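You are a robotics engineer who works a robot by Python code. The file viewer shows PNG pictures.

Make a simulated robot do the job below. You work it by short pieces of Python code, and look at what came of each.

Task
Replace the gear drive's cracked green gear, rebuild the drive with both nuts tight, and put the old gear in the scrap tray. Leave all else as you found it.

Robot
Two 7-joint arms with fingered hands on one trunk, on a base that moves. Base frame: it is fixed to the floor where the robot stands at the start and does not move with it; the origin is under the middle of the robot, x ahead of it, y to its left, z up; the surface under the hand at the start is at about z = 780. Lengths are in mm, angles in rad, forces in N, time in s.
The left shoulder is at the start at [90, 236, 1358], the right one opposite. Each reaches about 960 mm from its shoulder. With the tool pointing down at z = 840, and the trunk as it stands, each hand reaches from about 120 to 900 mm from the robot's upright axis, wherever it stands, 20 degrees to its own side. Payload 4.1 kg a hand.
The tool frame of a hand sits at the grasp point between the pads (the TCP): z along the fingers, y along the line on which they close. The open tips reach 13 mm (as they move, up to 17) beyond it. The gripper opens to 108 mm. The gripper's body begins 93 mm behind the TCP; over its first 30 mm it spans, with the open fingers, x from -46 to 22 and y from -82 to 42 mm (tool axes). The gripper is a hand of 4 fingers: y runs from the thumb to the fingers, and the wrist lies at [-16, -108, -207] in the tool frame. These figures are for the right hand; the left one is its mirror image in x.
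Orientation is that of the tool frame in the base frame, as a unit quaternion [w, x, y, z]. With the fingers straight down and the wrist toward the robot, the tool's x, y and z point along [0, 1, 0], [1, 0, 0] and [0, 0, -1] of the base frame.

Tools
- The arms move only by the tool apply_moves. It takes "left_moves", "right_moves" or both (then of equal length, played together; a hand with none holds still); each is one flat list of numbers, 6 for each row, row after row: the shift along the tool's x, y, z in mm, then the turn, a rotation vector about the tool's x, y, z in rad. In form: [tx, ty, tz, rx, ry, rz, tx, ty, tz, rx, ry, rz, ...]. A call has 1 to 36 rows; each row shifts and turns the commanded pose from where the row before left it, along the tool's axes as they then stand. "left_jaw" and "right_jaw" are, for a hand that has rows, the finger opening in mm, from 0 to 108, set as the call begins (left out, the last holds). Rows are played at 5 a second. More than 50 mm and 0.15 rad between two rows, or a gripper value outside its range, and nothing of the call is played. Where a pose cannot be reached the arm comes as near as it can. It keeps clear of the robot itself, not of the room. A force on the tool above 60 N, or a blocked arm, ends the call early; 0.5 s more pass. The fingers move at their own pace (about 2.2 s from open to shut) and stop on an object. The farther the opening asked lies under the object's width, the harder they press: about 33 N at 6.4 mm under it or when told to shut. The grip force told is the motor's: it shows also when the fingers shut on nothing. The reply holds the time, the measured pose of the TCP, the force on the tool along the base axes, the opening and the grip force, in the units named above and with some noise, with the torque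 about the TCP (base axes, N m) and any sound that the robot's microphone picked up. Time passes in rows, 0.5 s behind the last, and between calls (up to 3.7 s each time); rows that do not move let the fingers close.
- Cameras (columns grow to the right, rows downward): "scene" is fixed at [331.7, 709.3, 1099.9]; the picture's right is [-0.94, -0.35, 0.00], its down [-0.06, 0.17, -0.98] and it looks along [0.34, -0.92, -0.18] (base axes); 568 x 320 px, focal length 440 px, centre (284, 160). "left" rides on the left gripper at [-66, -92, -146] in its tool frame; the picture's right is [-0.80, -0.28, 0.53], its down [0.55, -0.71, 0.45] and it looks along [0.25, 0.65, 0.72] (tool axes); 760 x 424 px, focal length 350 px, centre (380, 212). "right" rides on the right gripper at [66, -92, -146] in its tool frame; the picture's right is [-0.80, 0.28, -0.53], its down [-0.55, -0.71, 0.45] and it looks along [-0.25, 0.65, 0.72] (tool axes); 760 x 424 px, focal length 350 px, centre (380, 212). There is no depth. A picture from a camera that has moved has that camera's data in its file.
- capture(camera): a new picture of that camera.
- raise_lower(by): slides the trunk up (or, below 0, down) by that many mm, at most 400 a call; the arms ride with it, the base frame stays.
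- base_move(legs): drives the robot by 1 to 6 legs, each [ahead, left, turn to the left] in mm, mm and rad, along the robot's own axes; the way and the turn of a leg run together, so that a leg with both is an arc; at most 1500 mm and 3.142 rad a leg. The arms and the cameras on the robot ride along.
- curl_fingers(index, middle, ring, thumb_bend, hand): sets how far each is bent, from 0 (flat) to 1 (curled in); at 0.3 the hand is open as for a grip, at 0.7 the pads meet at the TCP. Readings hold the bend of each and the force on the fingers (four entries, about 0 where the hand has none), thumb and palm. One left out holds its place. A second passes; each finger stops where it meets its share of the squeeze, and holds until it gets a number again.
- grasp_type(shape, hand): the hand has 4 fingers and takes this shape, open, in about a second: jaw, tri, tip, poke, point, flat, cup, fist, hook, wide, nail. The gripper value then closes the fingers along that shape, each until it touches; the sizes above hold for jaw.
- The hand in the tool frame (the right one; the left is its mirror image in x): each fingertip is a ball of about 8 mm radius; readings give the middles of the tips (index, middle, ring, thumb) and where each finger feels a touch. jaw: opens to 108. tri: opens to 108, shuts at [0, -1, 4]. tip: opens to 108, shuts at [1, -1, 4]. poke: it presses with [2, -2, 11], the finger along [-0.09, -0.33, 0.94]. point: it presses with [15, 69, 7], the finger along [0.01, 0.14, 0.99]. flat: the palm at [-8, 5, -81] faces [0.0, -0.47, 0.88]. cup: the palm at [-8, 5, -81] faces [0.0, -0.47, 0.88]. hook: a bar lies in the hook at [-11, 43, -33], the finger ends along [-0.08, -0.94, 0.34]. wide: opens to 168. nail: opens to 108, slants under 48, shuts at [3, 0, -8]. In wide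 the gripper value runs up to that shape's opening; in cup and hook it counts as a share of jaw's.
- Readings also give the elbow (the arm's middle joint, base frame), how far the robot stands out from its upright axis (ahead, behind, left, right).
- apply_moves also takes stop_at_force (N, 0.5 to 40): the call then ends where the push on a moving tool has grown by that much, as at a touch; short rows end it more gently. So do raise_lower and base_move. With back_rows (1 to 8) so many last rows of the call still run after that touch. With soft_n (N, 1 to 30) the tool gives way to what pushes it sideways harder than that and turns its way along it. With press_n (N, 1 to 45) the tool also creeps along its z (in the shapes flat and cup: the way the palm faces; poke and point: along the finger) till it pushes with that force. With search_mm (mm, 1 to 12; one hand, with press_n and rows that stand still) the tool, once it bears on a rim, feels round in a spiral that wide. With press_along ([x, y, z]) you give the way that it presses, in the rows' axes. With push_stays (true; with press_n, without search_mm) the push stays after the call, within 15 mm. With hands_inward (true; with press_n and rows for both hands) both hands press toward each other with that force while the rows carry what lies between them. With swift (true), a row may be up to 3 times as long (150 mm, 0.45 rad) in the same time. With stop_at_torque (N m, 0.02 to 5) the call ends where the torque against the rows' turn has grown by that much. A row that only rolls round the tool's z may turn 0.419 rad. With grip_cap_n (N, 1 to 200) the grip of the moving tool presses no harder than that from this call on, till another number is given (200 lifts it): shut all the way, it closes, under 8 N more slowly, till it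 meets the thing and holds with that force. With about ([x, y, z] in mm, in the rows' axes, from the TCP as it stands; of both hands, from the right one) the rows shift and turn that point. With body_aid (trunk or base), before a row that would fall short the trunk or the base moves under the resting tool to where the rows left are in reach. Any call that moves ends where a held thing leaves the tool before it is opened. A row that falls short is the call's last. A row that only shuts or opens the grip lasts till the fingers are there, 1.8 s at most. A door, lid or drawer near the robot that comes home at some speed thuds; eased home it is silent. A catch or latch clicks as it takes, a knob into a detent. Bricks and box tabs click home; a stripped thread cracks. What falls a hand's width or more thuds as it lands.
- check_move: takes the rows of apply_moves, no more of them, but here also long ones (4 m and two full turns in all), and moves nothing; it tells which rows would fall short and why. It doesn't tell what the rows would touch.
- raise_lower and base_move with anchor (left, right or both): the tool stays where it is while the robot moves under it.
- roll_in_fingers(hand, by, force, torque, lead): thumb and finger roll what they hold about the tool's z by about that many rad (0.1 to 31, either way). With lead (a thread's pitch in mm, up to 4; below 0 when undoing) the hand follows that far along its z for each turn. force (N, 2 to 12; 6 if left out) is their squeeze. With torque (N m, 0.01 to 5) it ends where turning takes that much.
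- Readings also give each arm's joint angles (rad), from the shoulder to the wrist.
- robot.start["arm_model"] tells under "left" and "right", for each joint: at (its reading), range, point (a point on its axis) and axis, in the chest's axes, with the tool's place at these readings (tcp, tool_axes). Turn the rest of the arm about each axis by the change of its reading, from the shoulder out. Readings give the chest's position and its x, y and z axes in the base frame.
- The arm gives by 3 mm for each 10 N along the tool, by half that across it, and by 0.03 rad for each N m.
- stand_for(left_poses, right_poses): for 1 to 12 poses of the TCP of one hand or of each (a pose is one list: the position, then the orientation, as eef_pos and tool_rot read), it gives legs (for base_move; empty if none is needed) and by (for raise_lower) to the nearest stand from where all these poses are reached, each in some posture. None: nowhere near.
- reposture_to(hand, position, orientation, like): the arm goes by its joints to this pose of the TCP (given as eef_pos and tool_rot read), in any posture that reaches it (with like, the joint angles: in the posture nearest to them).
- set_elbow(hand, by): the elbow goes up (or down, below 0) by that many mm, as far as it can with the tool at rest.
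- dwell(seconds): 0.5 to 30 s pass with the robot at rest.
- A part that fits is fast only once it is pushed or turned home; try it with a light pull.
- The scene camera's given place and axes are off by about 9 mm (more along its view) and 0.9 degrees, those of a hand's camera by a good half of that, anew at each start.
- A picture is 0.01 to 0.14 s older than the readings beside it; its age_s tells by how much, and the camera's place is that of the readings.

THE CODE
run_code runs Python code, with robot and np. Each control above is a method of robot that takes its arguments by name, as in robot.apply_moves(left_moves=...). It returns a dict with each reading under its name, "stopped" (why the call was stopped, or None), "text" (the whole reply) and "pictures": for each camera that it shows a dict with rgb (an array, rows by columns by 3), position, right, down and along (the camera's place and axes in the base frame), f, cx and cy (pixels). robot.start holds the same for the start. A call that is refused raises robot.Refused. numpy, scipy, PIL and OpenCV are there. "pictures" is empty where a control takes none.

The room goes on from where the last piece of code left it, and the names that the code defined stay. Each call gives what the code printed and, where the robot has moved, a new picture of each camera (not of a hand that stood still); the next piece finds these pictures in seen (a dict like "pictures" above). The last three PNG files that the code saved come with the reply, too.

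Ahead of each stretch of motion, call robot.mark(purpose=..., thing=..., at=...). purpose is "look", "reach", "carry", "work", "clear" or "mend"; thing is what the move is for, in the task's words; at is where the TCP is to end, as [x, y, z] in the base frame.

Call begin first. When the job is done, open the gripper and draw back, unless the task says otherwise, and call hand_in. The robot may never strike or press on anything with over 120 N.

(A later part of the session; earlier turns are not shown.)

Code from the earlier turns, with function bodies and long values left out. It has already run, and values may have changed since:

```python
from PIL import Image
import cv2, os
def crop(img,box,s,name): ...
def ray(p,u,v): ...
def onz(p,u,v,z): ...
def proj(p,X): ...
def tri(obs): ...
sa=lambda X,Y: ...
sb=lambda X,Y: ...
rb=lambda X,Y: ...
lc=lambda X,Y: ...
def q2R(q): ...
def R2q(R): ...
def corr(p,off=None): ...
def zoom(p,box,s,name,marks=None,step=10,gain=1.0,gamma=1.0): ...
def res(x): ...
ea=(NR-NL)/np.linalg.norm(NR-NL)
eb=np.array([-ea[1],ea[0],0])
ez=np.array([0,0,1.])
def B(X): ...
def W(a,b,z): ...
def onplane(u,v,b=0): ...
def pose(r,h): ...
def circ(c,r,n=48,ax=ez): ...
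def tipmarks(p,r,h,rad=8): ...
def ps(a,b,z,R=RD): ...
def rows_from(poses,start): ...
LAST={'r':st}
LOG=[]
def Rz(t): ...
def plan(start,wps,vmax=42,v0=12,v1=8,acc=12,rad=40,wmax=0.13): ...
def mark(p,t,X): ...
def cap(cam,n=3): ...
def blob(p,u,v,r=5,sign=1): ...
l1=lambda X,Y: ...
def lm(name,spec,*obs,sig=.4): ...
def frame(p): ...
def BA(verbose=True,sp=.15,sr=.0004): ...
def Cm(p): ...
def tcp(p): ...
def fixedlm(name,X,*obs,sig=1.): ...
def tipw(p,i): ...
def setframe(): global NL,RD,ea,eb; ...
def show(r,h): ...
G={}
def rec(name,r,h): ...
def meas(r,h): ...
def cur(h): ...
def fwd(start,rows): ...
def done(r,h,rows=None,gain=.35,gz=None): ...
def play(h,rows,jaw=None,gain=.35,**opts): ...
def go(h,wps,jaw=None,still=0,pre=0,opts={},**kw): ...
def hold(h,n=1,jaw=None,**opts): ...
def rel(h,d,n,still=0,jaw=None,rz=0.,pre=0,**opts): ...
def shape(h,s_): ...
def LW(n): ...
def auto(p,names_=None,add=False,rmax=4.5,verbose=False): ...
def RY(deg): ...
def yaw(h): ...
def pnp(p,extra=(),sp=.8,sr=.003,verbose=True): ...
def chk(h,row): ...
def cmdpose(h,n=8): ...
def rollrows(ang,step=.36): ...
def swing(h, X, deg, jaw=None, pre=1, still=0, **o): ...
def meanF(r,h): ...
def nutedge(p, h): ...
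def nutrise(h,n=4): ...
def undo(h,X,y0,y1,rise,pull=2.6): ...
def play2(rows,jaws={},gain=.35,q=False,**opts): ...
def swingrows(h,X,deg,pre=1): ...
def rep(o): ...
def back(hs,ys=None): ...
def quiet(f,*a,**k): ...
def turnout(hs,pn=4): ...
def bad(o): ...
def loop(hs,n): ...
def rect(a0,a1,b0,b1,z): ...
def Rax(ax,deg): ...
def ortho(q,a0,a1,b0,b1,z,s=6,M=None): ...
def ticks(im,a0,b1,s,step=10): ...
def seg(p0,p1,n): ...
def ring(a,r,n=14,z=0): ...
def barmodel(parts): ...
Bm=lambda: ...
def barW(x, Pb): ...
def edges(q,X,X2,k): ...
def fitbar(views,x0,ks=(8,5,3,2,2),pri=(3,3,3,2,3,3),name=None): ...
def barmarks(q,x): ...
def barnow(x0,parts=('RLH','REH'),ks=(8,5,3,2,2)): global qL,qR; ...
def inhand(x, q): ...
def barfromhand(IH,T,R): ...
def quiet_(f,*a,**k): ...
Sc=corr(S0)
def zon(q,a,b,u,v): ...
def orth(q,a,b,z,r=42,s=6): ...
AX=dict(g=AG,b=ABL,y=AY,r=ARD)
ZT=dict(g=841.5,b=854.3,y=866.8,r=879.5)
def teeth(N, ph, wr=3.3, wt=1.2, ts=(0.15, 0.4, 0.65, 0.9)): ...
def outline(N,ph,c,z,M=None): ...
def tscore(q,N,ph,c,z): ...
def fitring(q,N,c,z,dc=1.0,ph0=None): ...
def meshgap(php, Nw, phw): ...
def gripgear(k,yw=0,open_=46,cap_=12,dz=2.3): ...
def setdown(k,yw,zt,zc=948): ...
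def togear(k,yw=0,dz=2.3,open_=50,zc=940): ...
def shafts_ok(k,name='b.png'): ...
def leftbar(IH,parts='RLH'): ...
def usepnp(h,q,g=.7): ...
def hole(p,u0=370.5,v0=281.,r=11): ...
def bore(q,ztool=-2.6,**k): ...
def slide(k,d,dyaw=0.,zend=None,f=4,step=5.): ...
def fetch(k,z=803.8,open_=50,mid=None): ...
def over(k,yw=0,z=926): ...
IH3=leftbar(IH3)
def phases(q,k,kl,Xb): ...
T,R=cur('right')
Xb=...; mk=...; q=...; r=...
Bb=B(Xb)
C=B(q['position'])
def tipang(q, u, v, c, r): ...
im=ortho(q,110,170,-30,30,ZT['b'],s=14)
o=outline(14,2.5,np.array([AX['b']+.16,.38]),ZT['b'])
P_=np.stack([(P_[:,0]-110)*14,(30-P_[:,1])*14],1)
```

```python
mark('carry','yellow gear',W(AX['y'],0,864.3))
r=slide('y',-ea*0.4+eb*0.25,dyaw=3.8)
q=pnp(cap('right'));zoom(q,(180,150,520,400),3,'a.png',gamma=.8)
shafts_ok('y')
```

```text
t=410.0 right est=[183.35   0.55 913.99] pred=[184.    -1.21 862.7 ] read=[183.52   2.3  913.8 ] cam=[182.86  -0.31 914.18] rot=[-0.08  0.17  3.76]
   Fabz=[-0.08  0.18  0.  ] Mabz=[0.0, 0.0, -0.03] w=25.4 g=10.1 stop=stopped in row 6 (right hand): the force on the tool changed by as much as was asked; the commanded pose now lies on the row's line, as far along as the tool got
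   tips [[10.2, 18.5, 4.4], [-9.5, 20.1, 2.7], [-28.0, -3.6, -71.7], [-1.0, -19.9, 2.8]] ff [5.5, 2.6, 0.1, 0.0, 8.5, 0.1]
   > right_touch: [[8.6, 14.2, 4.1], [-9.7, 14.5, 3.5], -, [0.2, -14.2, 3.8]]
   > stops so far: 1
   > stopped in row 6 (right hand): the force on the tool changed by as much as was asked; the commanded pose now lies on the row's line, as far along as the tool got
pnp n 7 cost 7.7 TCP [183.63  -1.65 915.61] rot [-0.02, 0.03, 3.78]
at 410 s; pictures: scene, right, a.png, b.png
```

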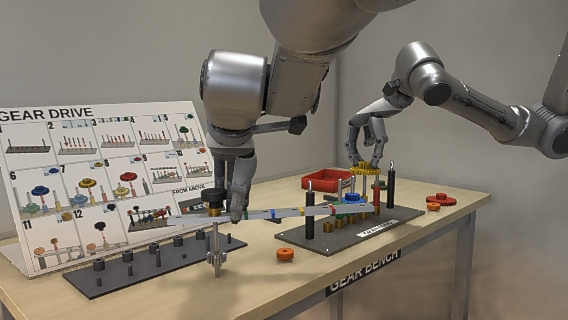

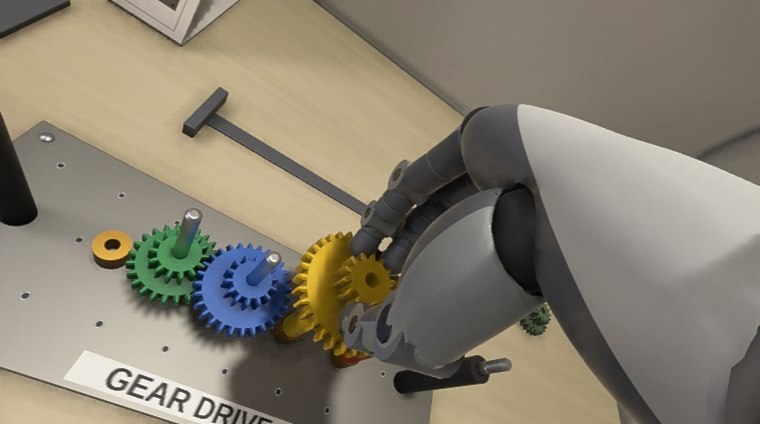

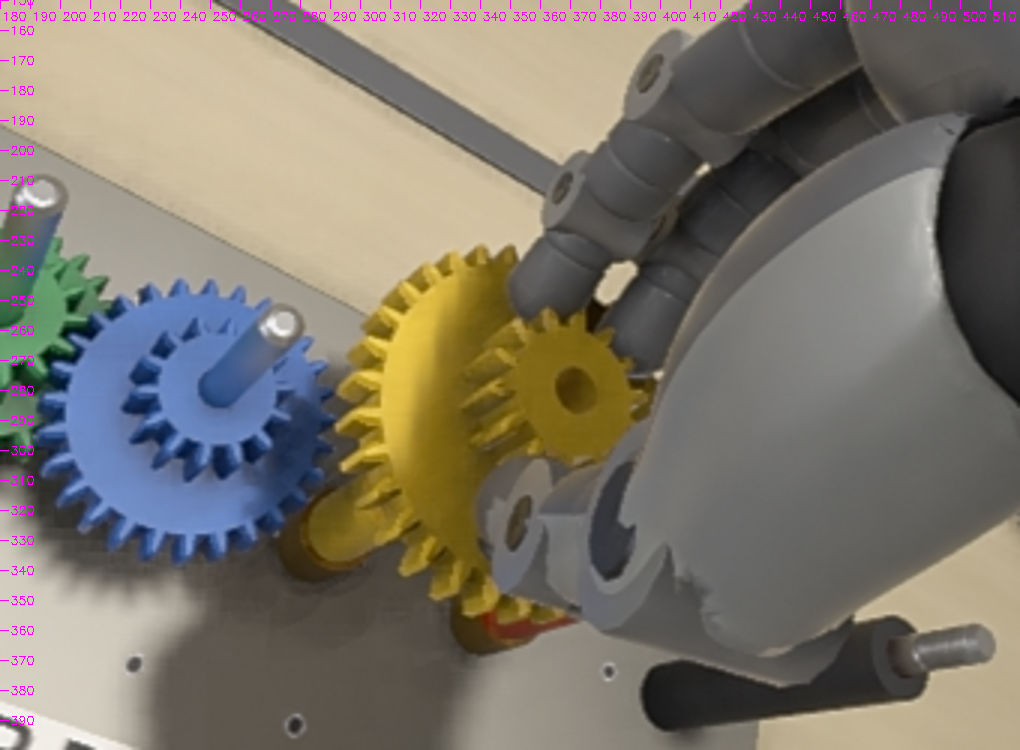

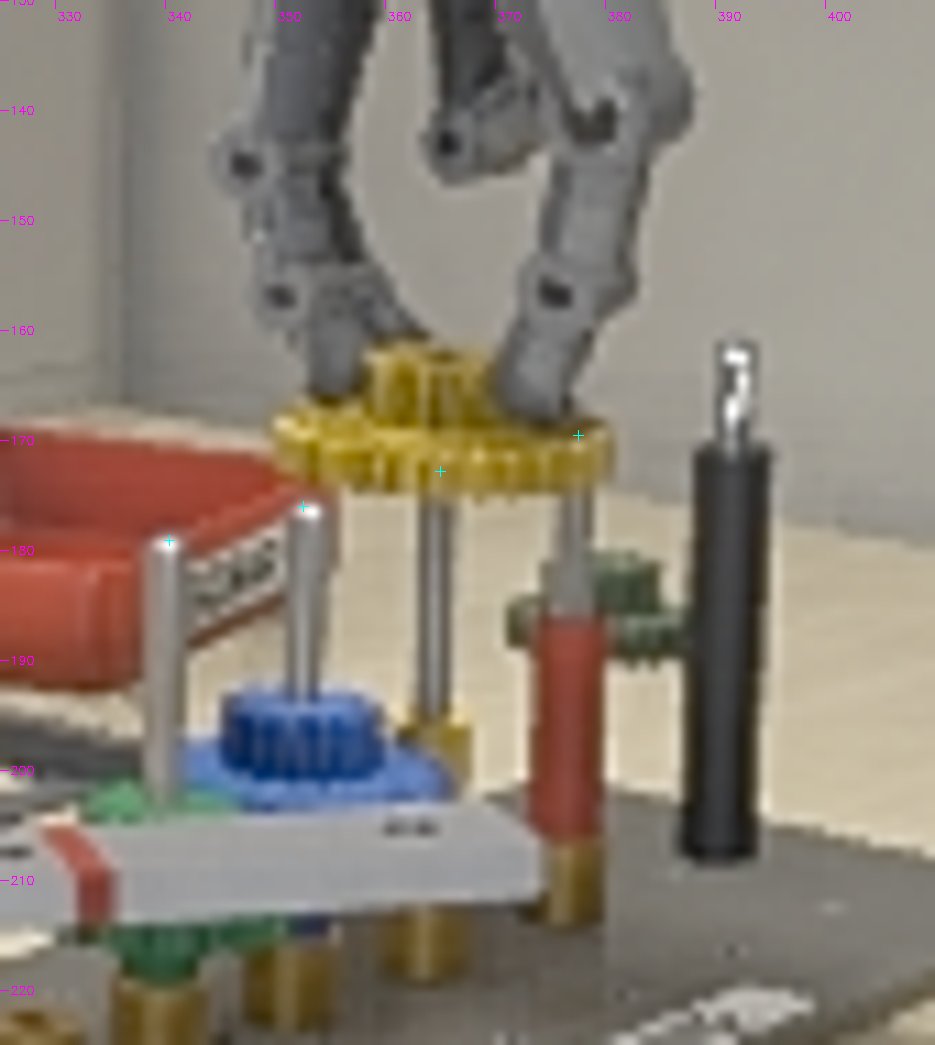

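```python
q=pnp(cap('right',5));Xb=bore(q)
for k in 'gb':
    print(k,proj(q,W(AX[k],0,894)))
zoom(q,(170,190,410,370),5,'a.png',[proj(q,W(AX[k],0,z)) for k in 'gby' for z in (894,)]+[proj(q,np.array([W(AX['y']+4*s,0,z) for z in (840,894)])) for s in (-1,1)],gamma=.8)
IHn=leftbar(IH3)
r=LAST['r'];print(B(r['left_eef_pos']),r['left_wrist_force'],r['left_torque'],r['trunk travel left (down, up)'])
for l in LOG[-8:]: print(l['time'],B(l['left_eef_pos']),l['left_wrist_force'],l['left_fingertips'],l['left_finger forces'],l['trunk travel left (down, up)'])
S_=cap('scene',3);zoom(S_,(160,170,390,290),5,'b.png',gamma=.8)
```

```text
pnp n 7 cost 7.6 TCP [183.63  -1.65 915.6 ] rot [-0.02, 0.03, 3.78]
   bore px 372.1 280.2 [12.7 15.8] at [183.24   0.04 918.2 ] in tool [ 0.5   1.66 -2.6 ]
g [193.54 214.48]
b [273.49 255.07]
   left: 13.5 [[-10.5, 22.2, 6.0], [8.6, 20.3, 6.2], [-1.0, -10.8, 4.4]] [[-10.7, 18.8, 6.4], [9.3, 18.5, 6.6], None, [-1.5, -8.8, 4.7]]
   in hand: p [-11.53   5.17   0.83] ang [-5.42, -7.54, 0.6]
[-200.91  -18.76  888.1 ] [0.3, 0.1, -0.4] [0.01, -0.01, 0.02] [-853.0, 87.0]
389.7 [-200.48  -19.22  888.2 ] [-0.4, -0.6, -0.7] [[-10.5, 22.2, 6.0], [8.6, 20.3, 6.2], [28.5, 32.2, -0.6], [-1.0, -10.8, 4.4]] [6.0, 7.6, 0.1, 0.1, 13.6, 0.1] [-852.0, 88.0]
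390.6 [-200.48  -19.22  888.2 ] [0.3, 0.5, 0.2] [[-10.5, 22.2, 6.0], [8.6, 20.3, 6.2], [28.5, 32.2, -0.6], [-1.0, -10.8, 4.4]] [6.0, 7.6, 0.0, 0.0, 13.6, 0.0] [-852.0, 88.0]
394.8 [-201.03  -19.47  888.1 ] [0.6, 0.0, 0.0] [[-10.5, 22.2, 6.0], [8.6, 20.3, 6.2], [28.5, 32.2, -0.6], [-1.0, -10.8, 4.4]] [6.0, 7.6, 0.1, 0.0, 13.5, 0.0] [-852.0, 88.0]
399.3 [-201.07  -19.38  888.2 ] [0.2, 0.3, -0.5] [[-10.5, 22.2, 6.0], [8.6, 20.3, 6.2], [28.5, 32.2, -0.6], [-1.0, -10.8, 4.4]] [6.0, 7.6, 0.0, 0.0, 13.5, 0.0] [-852.0, 88.0]
404.2 [-200.57  -19.26  888.2 ] [-0.4, -0.6, 0.4] [[-10.5, 22.2, 6.0], [8.6, 20.3, 6.2], [28.5, 32.2, -0.6], [-1.0, -10.8, 4.4]] [6.1, 7.5, 0.0, 0.0, 13.5, 0.0] [-852.0, 88.0]
405.1 [-200.53  -19.35  888.2 ] [-0.2, -0.2, -0.3] [[-10.5, 22.2, 6.0], [8.6, 20.3, 6.2], [28.5, 32.2, -0.6], [-1.0, -10.8, 4.4]] [6.1, 7.6, 0.0, 0.0, 13.6, 0.0] [-852.0, 88.0]
408.4 [-200.93  -19.43  888.2 ] [0.5, 0.3, -1.4] [[-10.5, 22.2, 6.0], [8.6, 20.3, 6.2], [28.5, 32.2, -0.6], [-1.0, -10.8, 4.4]] [6.1, 7.6, 0.0, 0.0, 13.4, 0.0] [-852.0, 88.0]
410.0 [-200.91  -18.76  888.1 ] [0.3, 0.1, -0.4] [[-10.5, 22.2, 6.0], [8.6, 20.3, 6.2], [28.5, 32.2, -0.6], [-1.0, -10.8, 4.4]] [6.0, 7.6, 0.0, 0.0, 13.6, 0.0] [-853.0, 87.0]
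at 410 s; pictures: a.png, b.png
```

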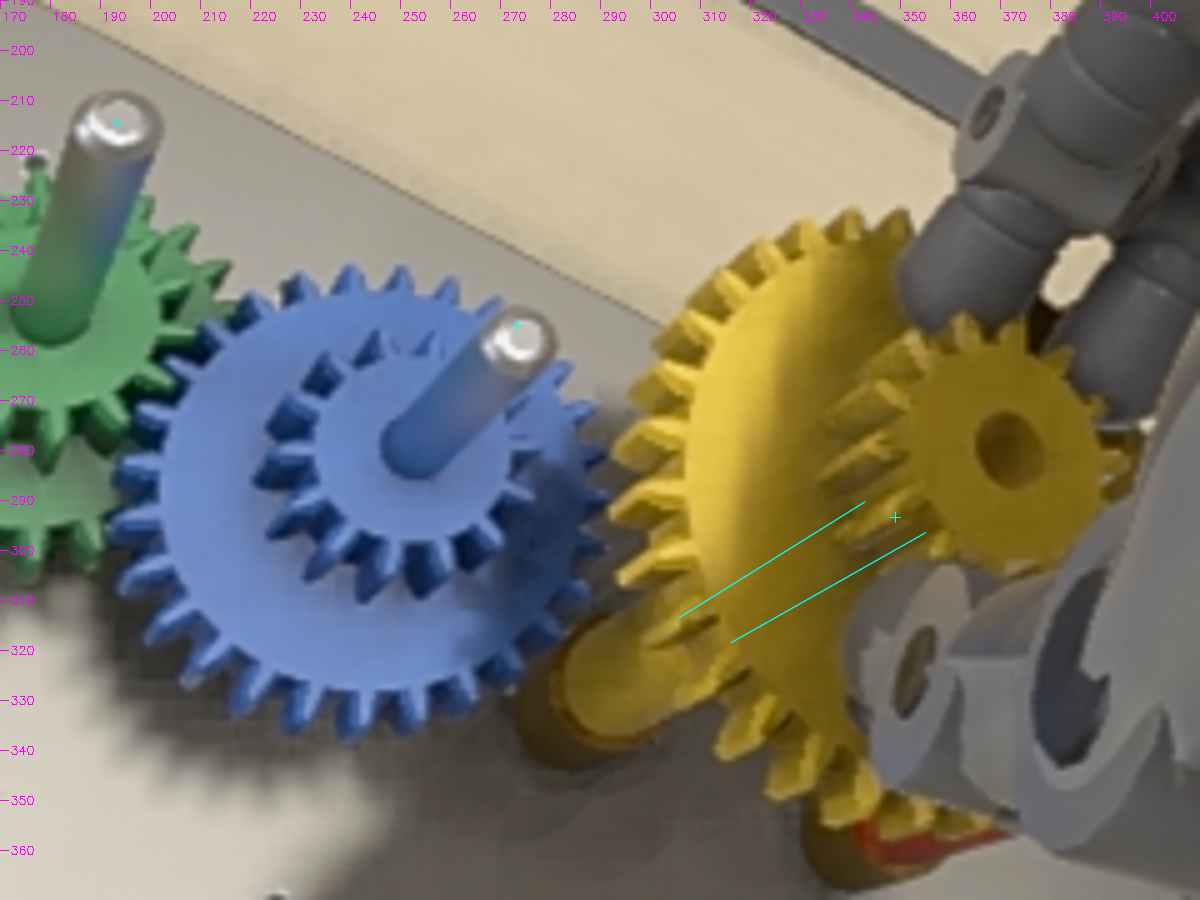

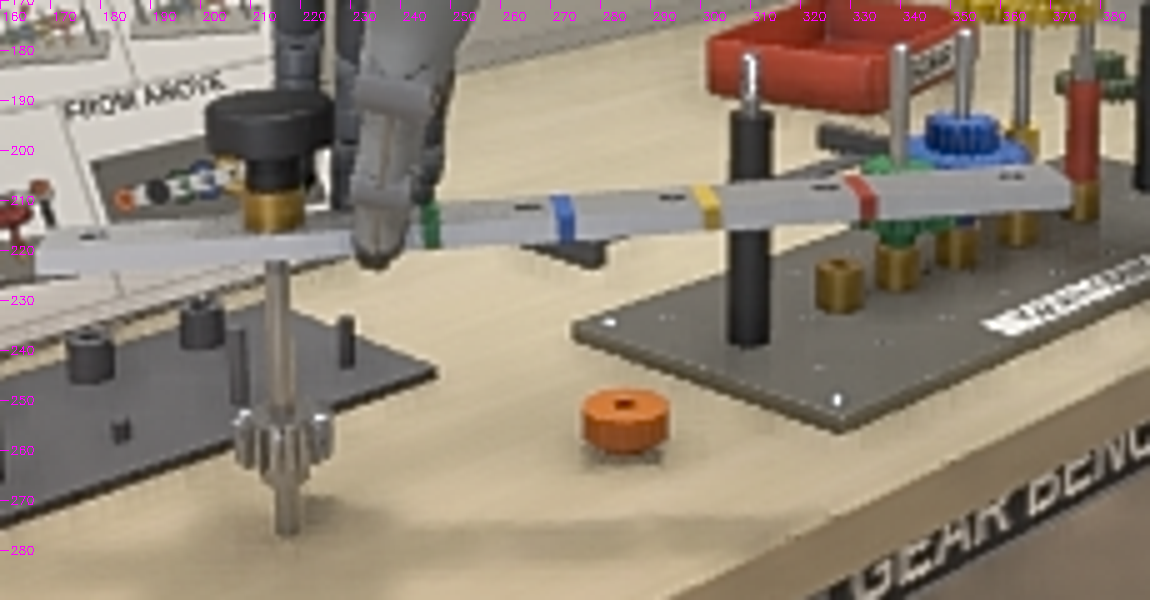

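```python
S_=cap('scene',8)
zoom(S_,(345,155,390,200),22,'a.png',[proj(Sc,W(AX['y'],0,z)) for z in (918,894,880,860)],gamma=.8,step=5)
g=S_['rgb'].astype(float)
for y in (176,178,180,185,190,193):
    print(y,np.round(g[y,359:370].mean(1)).astype(int).tolist())
print(proj(Sc,W(AX['y'],0,885)),proj(Sc,W(AX['y'],0,860)),proj(Sc,W(AX['y']+1,0,885)),proj(Sc,W(AX['y'],1,885)))
Bb=B(Xb)
for u,v in [(292.8,282),(292.2,294),(294,306.5),(298.8,319),(306,330.5),(314.5,341),(324.5,349.5),(335.5,355)]:
    an,Z=tipang(q,u,v,Bb[:2],33.8);print(u,v,round(an,2),round(an%11.25,2),round(Z,1))
```

```text
176 [143, 144, 146, 158, 60, 82, 57, 101, 158, 150, 150]
178 [147, 148, 151, 164, 61, 99, 60, 120, 151, 144, 146]
180 [142, 144, 148, 148, 60, 100, 57, 121, 162, 156, 155]
185 [151, 152, 160, 158, 69, 113, 64, 157, 154, 150, 152]
190 [167, 169, 175, 145, 63, 105, 61, 160, 164, 162, 163]
193 [171, 179, 180, 128, 60, 93, 60, 191, 172, 169, 172]
[364.87 176.81] [364.49 187.78] [365.13 176.74] [364.49 176.74]
292.8 282 196.98 5.73 896.9
292.2 294 207.13 4.63 896.4
294 306.5 217.63 3.88 896.2
298.8 319 228.66 3.66 896.7
306 330.5 239.64 3.39 897.3
314.5 341 250.76 3.26 896.9
324.5 349.5 262.04 3.29 896.4
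335.5 355 272.86 2.86 896.4
at 410 s; pictures: a.png
```

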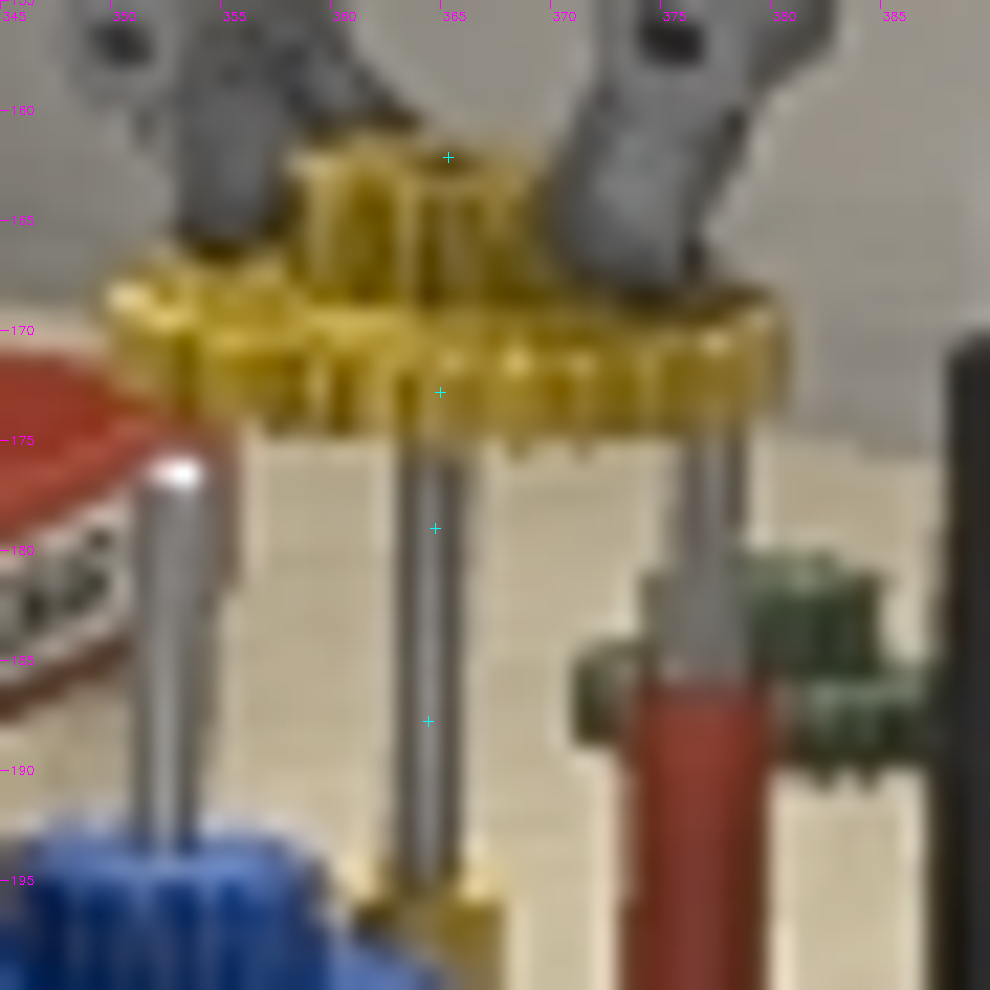

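```python
usepnp('right',q,1.)
T,R=cur('right');zs=[1.2,2.4,3.8,5.5,8,12];zs=zs+list(np.linspace(12,T[2]-862.3,10)[1:])
r=play('right',rows_from([(T-ez*z,R) for z in zs],(T,R))+[0.]*12,gain=.2,stop_at_force=5)
q=pnp(cap('right'));zoom(q,(180,150,520,400),3,'a.png',gamma=.8)
shafts_ok('y')
```

```text
t=414.4 right est=[183.53  -0.59 863.66] pred=[183.63  -1.65 862.3 ] read=[183.59  -0.52 864.  ] cam=[183.43  -0.14 863.32] rot=[-0.08  0.19  3.77]
   Fabz=[0.21 0.75 0.1 ] Mabz=[-0.0, 0.01, -0.03] w=26.0 g=11.9 stop=stopped in row 17 (right hand): the force on the tool changed by as much as was asked; the commanded pose now lies on the row's line, as far along as the tool got
   tips [[9.0, 19.3, 3.7], [-9.5, 20.1, 2.7], [-28.0, -3.6, -71.7], [-1.0, -19.9, 2.8]] ff [5.8, 4.1, 0.0, 0.0, 10.2, 0.0]
   > right_touch: [[8.0, 14.0, 3.2], [-8.9, 13.9, 2.7], -, [-0.5, -14.6, 2.9]]
   > stops so far: 1
   > stopped in row 17 (right hand): the force on the tool changed by as much as was asked; the commanded pose now lies on the row's line, as far along as the tool got
pnp n 5 cost 2.3 TCP [183.72  -1.47 864.51] rot [0.06, 0.14, 3.78]
at 414 s; pictures: scene, right, a.png, b.png
```

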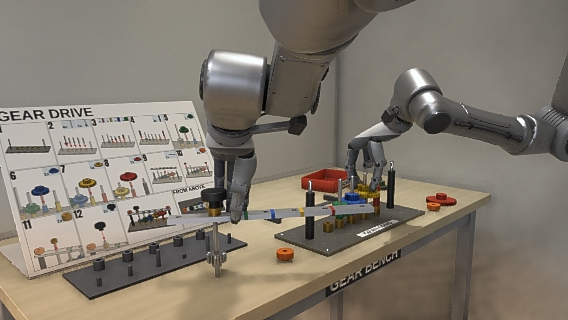

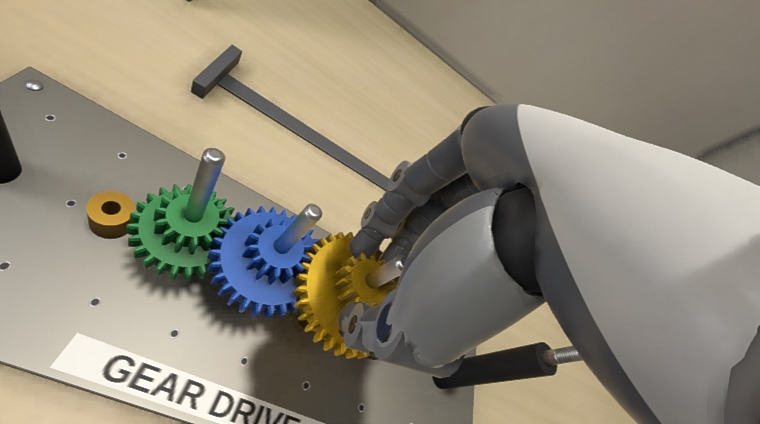

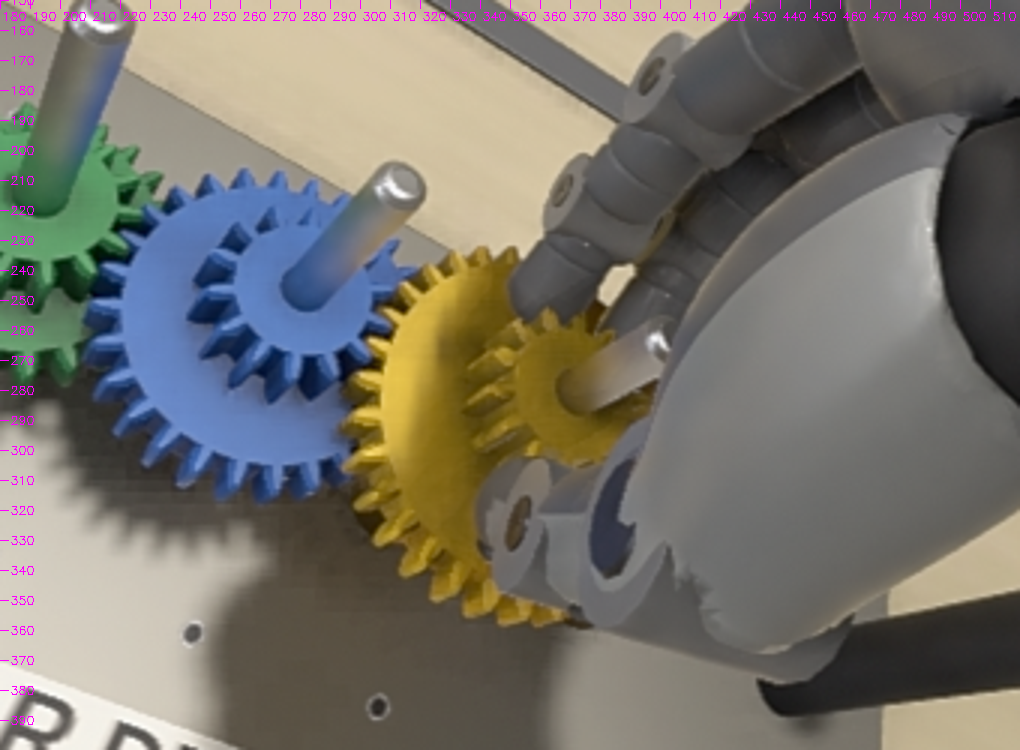

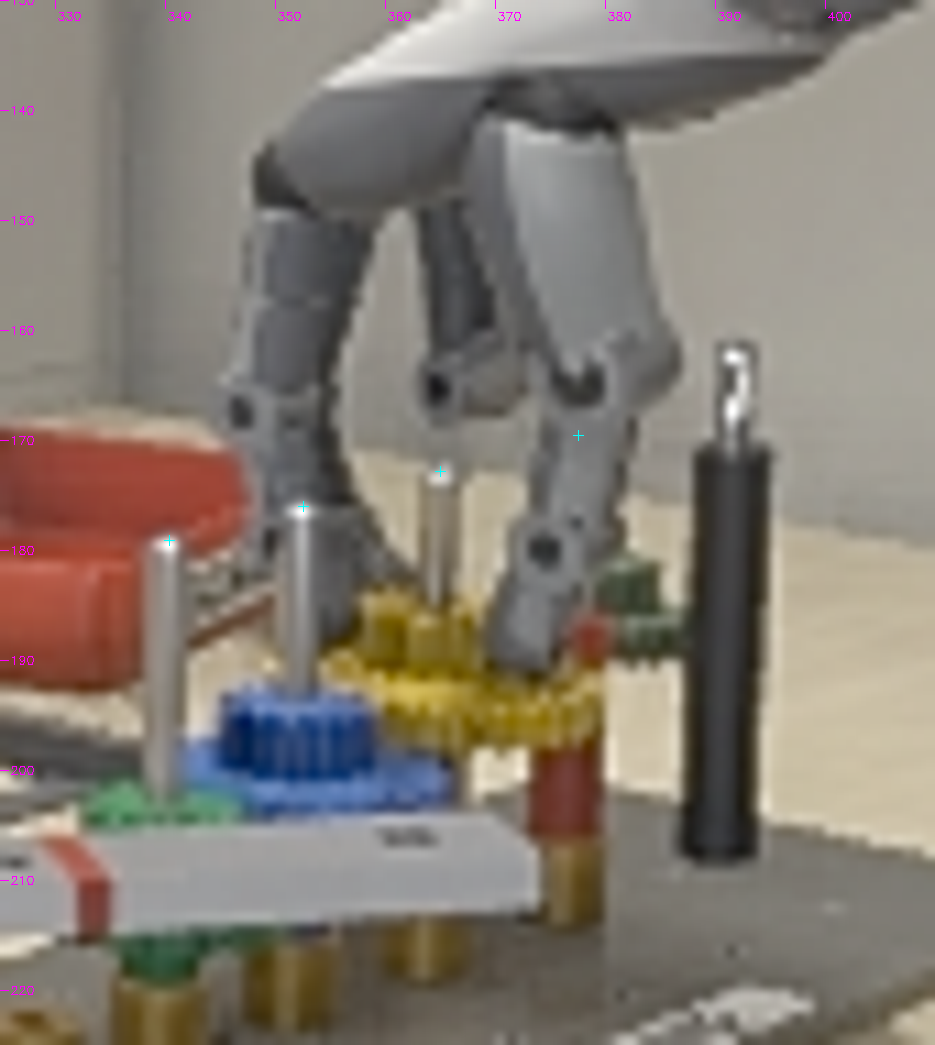

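```python
X=G['r']['Tp'].copy();X[2]=805.2
mark('reach','red gear',X)
r=fetch('r',z=805.2)
q=pnp(cap('right'));zoom(q,(240,170,520,400),4,'a.png',gamma=.8)
print(hole(q))
shafts_ok('y')
IHn=leftbar(IHn)
```

```text
t=419.0 right est=[453.41 -55.46 804.72] pred=[453.3  -55.17 805.2 ] read=[453.86 -55.83 804.6 ] cam=[453.39 -56.18 803.04] rot=[ 0.03  0.02 20.04]
   Fabz=[ 0.17 -0.36  0.9 ] Mabz=[0.0, 0.0, 0.0] w=50.3 g=0.1 stop=None
   tips [[8.2, 33.6, 3.5], [-9.1, 32.6, 3.9], [-27.0, -7.6, -60.1], [-2.6, -33.1, 3.0]] ff [0.0, 0.0, 0.0, 0.1, 0.0, 0.0]
   > stops so far: 1
elbow [ 562.93 -475.01 1030.6 ]
pnp n 0 cost 0.0 TCP [453.39 -56.18 803.04] rot [0.07, 0.05, 20.01]
(368.0686950683594, 281.8625183105469, (12.663054466247559, 15.443639755249023))
   left: 13.3 [[-10.5, 22.2, 6.0], [8.6, 20.3, 6.2], [-1.0, -10.8, 4.4]] [[-11.6, 19.0, 7.2], [9.3, 18.8, 7.0], None, [-1.0, -8.5, 4.3]]
   in hand: p [-11.54   5.12   0.87] ang [-5.49, -7.19, 0.6]
at 419 s; pictures: scene, right, a.png, b.png
```

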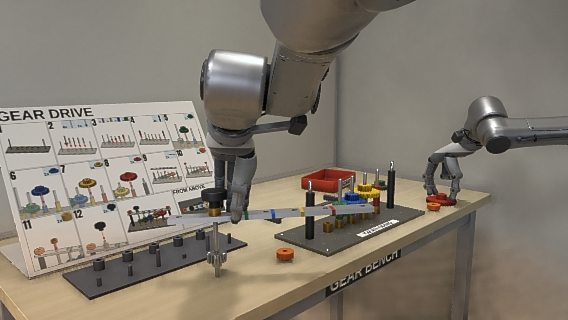

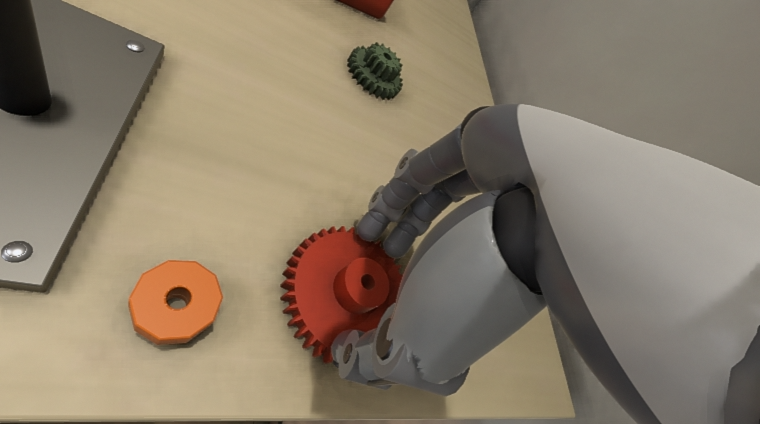

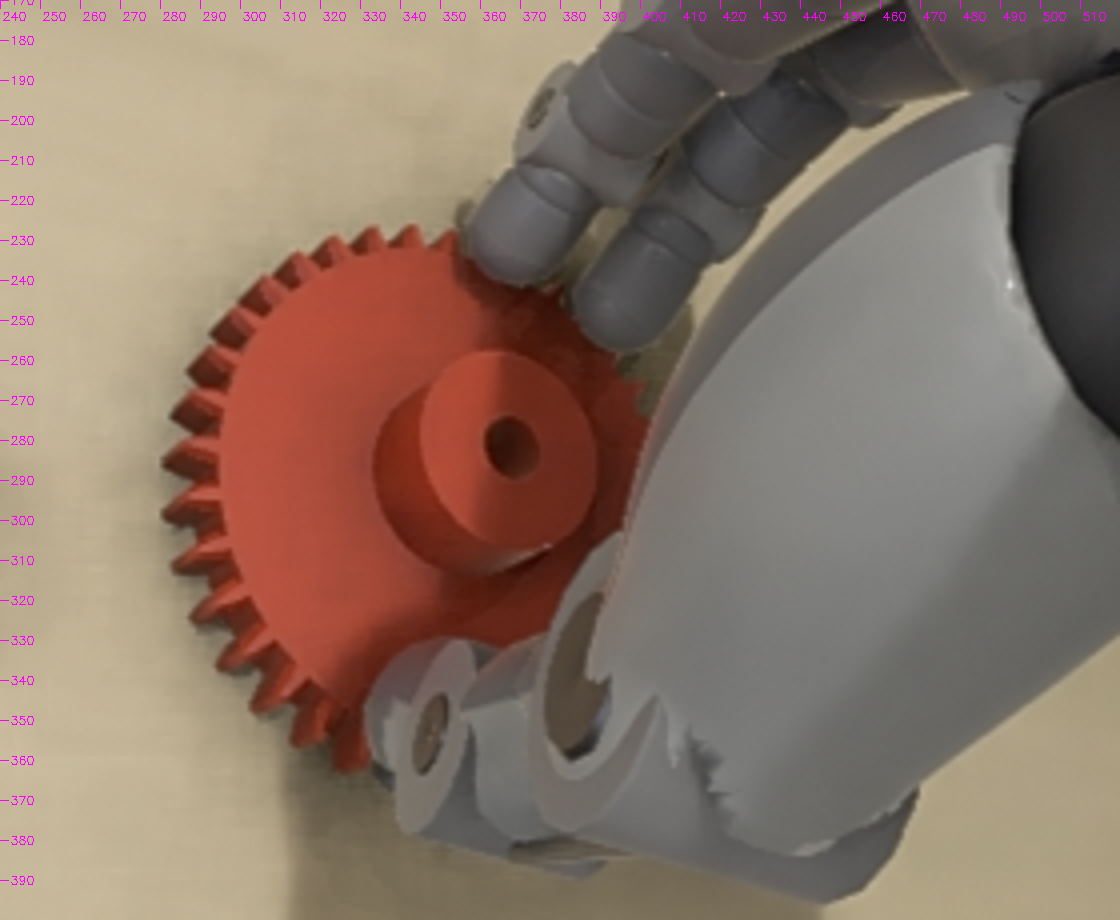

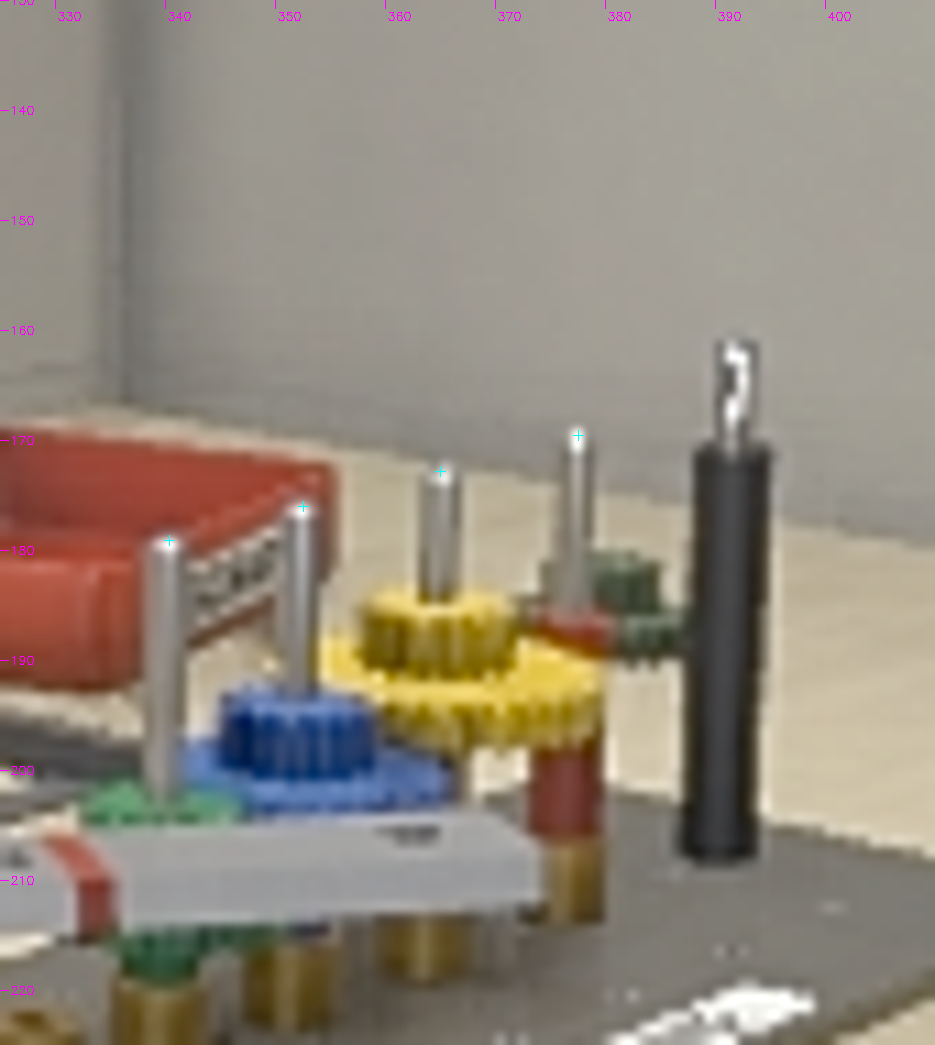

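```python
Xb=bore(q,ztool=-2.3,u0=368,v0=282);p=q['R'].T@(Xb-q['T'])
T,R=cur('right');d=R@np.array([p[0]-.6,p[1]-.8,0])*.7;print(d)
r=play('right',rows_from([(T+d,R)],(T,R))+[0.]*12,jaw=10,gain=0)
q=cap('right');print(hole(q,u0=369))
if r['right_width']>19 and not r['stopped']:
    mark('carry','red gear',W(AX['r'],0,926))
    r=over('r')
    q=pnp(cap('right',4));usepnp('right',q);Xb=bore(q,ztool=-2.3,u0=369);dy,mk=phases(q,'r','y',Xb)
    zoom(q,(200,170,440,400),5,'a.png',mk+[proj(q,W(AX['r'],0,894))],gamma=.8)
    S_=cap('scene',6);zoom(S_,(355,150,400,195),22,'b.png',[proj(Sc,W(AX['r'],0,z)) for z in (928,904,894,870)],gamma=.8,step=5)
```

```text
bore px 368.0 281.9 [12.8 15.4] at [451.31 -55.61 805.34] in tool [ 2.16 -0.19 -2.3 ]
[ 0.27  1.26 -0.  ]
t=420.1 right est=[452.15 -55.74 804.72] pred=[452.15 -55.74 804.72] read=[451.66 -54.85 806.1 ] cam=[452.51 -55.5  804.32] rot=[ 0.01  0.07 20.03]
   Fabz=[-0.03 -0.67  0.6 ] Mabz=[-0.01, -0.0, 0.02] w=18.6 g=11.1 stop=None
   tips [[10.4, 16.9, 4.9], [-9.4, 15.8, 5.1], [-27.0, -7.6, -60.1], [-0.7, -19.9, 3.8]] ff [0.5, 0.4, 0.0, 0.1, 0.7, 0.0]
   > right_touch: [[6.7, 10.5, 4.7], [-6.0, 11.0, 5.2], -, [0.8, -13.1, 3.0]]
   > stops so far: 1
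(368.9817810058594, 281.95758056640625, (12.976390838623047, 14.825836181640625))
at 420 s; pictures: scene, right
```

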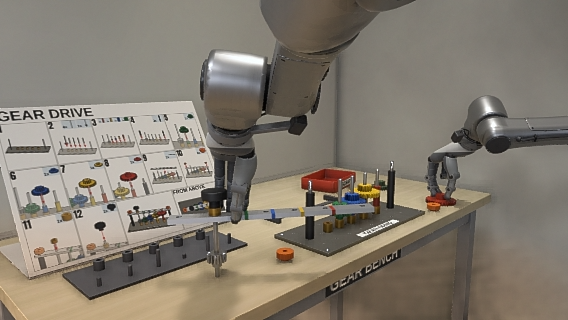

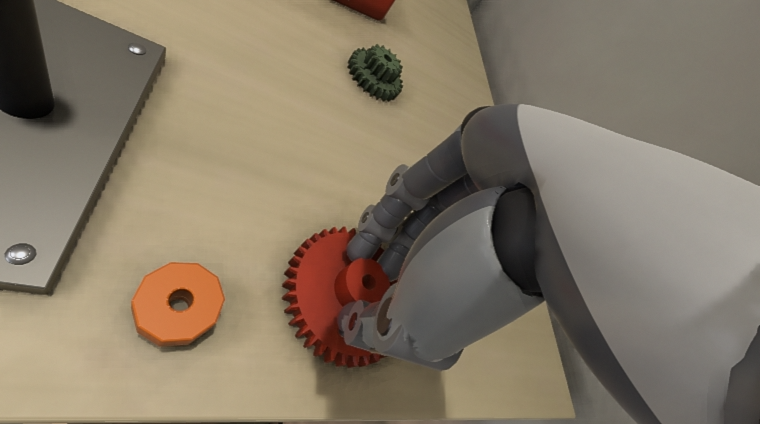

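```python
print(G['r']['q']['r']['right_width'],G['r']['q']['r']['right_fingertips'])
mark('carry','red gear',W(AX['r'],0,926))
T,R=cur('right');Rn=RY(0);X=W(AX['r'],0,926)-Rn[:,0]*1.3-Rn[:,1]*.3;Th=T.copy();Th[2]=946
r=go('right',[(T+ez*40,R,15),(Th-ea*10,R,45),(X+ez*22,Rn,18),(X,Rn)],v0=8,v1=4,still=1,acc=10,pre=1)
q=pnp(cap('right',4));usepnp('right',q);Xb=bore(q,ztool=-2.3,u0=369);dy,mk=phases(q,'r','y',Xb)
zoom(q,(200,170,440,400),5,'a.png',mk+[proj(q,W(AX['r'],0,894))],gamma=.8)
S_=cap('scene',6);zoom(S_,(355,150,400,195),22,'b.png',[proj(Sc,W(AX['r'],0,z)) for z in (928,904,894,870)],gamma=.8,step=5)
```

```text
18.3 [[9.7, 15.0, 4.4], [-9.1, 14.6, 3.8], [-25.9, -7.5, -65.2], [-1.0, -17.6, 2.8]]
t=423.6 right est=[234.5    0.08 925.74] pred=[234.4  -0.3 926. ] read=[234.24   1.59 924.9 ] cam=[235.12   0.01 925.59] rot=[ 0.11  0.27 -0.04]
   Fabz=[-0.62  0.16 -0.6 ] Mabz=[0.01, 0.03, -0.01] w=19.5 g=12.0 stop=None
   tips [[8.9, 15.5, 4.0], [-10.1, 14.7, 3.4], [-27.1, -4.6, -71.6], [0.0, -17.5, 2.4]] ff [5.9, 4.5, 0.0, 0.1, 9.7, 0.0]
   > right_touch: [[8.1, 11.3, 4.1], [-6.9, 10.3, 4.0], -, [1.2, -12.1, 2.2]]
   > stops so far: 1
pnp n 7 cost 1.4 TCP [234.46   0.09 926.4 ] rot [0.1, 0.36, -0.01]
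   bore px 369.2 281.4 [12.7 15.3] at [232.82   0.46 928.7 ] in tool [ 1.65  0.37 -2.29]
held wheel 9.98 [-0.81 -0.44] 0.12 0.06
pinion below 23.83 [0.61 0.48] 0.25 0.11
mesh offset mm 2.67 -> turn hand (clockwise) by 4.24
at 424 s; pictures: scene, right, a.png, b.png
```

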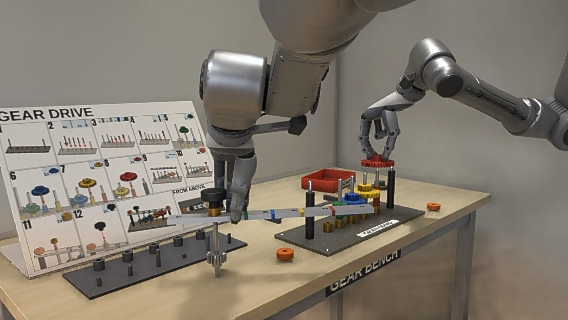

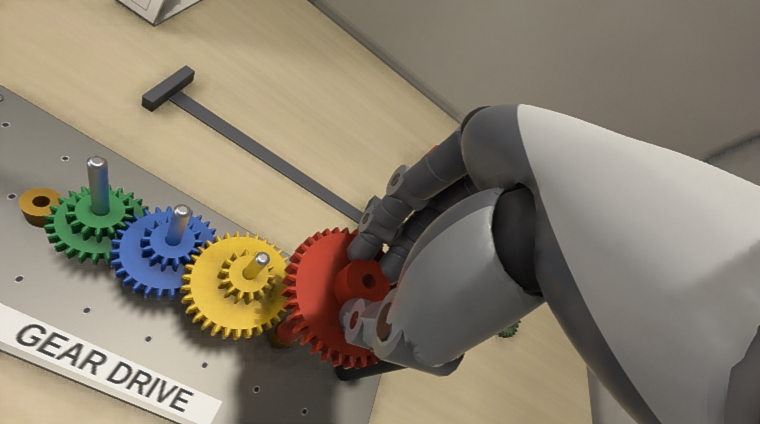

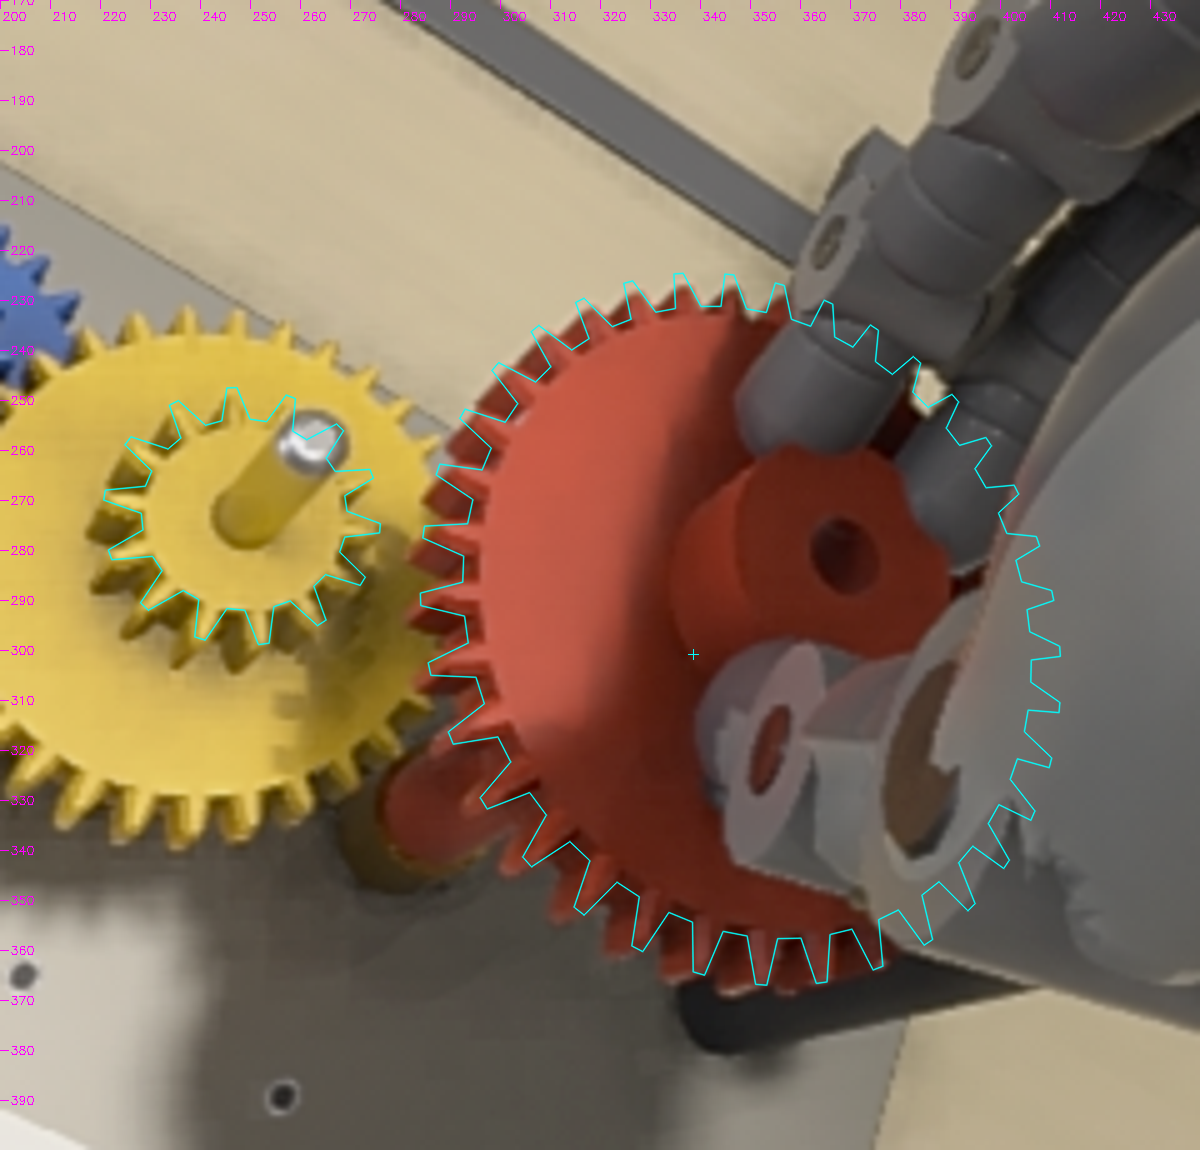

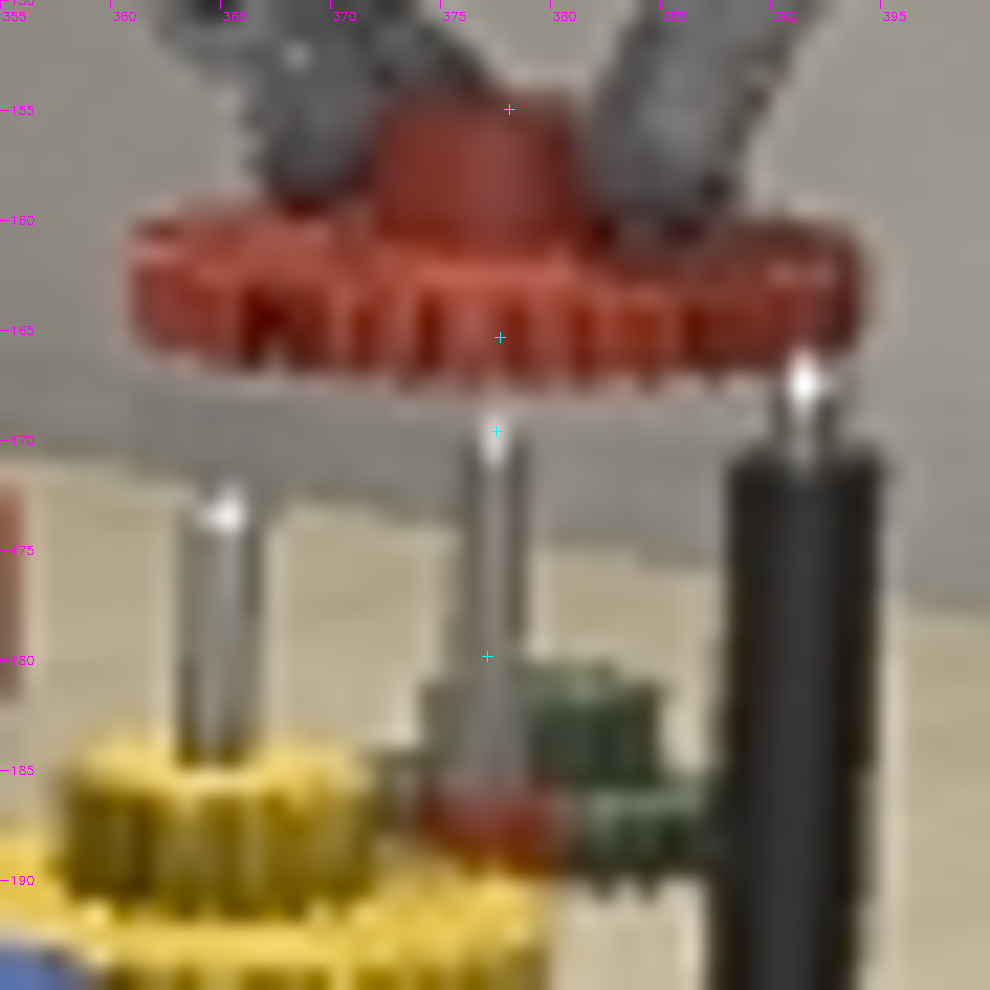

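```python
Bb=B(Xb)
zoom(q,(270,260,360,375),10,'a.png',None,gamma=.6,step=5)
for u,v in [(282.5,283),(282,294.5),(283.5,307.5),(286.5,320),(293,333),(301.5,344.3),(311.5,353.7),(323,360.5),(335,365),(346,368)]:
    an,Z=tipang(q,u,v,Bb[:2],37.8);print(u,v,round(an,2),round(an%10,2),round(Z,1))
```

```text
282.5 283 202.12 2.12 908.8
282 294.5 210.66 0.66 908.5
283.5 307.5 220.15 0.15 908.2
286.5 320 229.17 9.17 907.3
293 333 239.5 9.5 907.5
301.5 344.3 249.54 9.54 907.7
311.5 353.7 259.42 9.42 907.9
323 360.5 268.95 8.95 908.9
335 365 278.26 8.26 909.9
346 368 288.35 8.35 908.5
at 424 s; pictures: a.png
```

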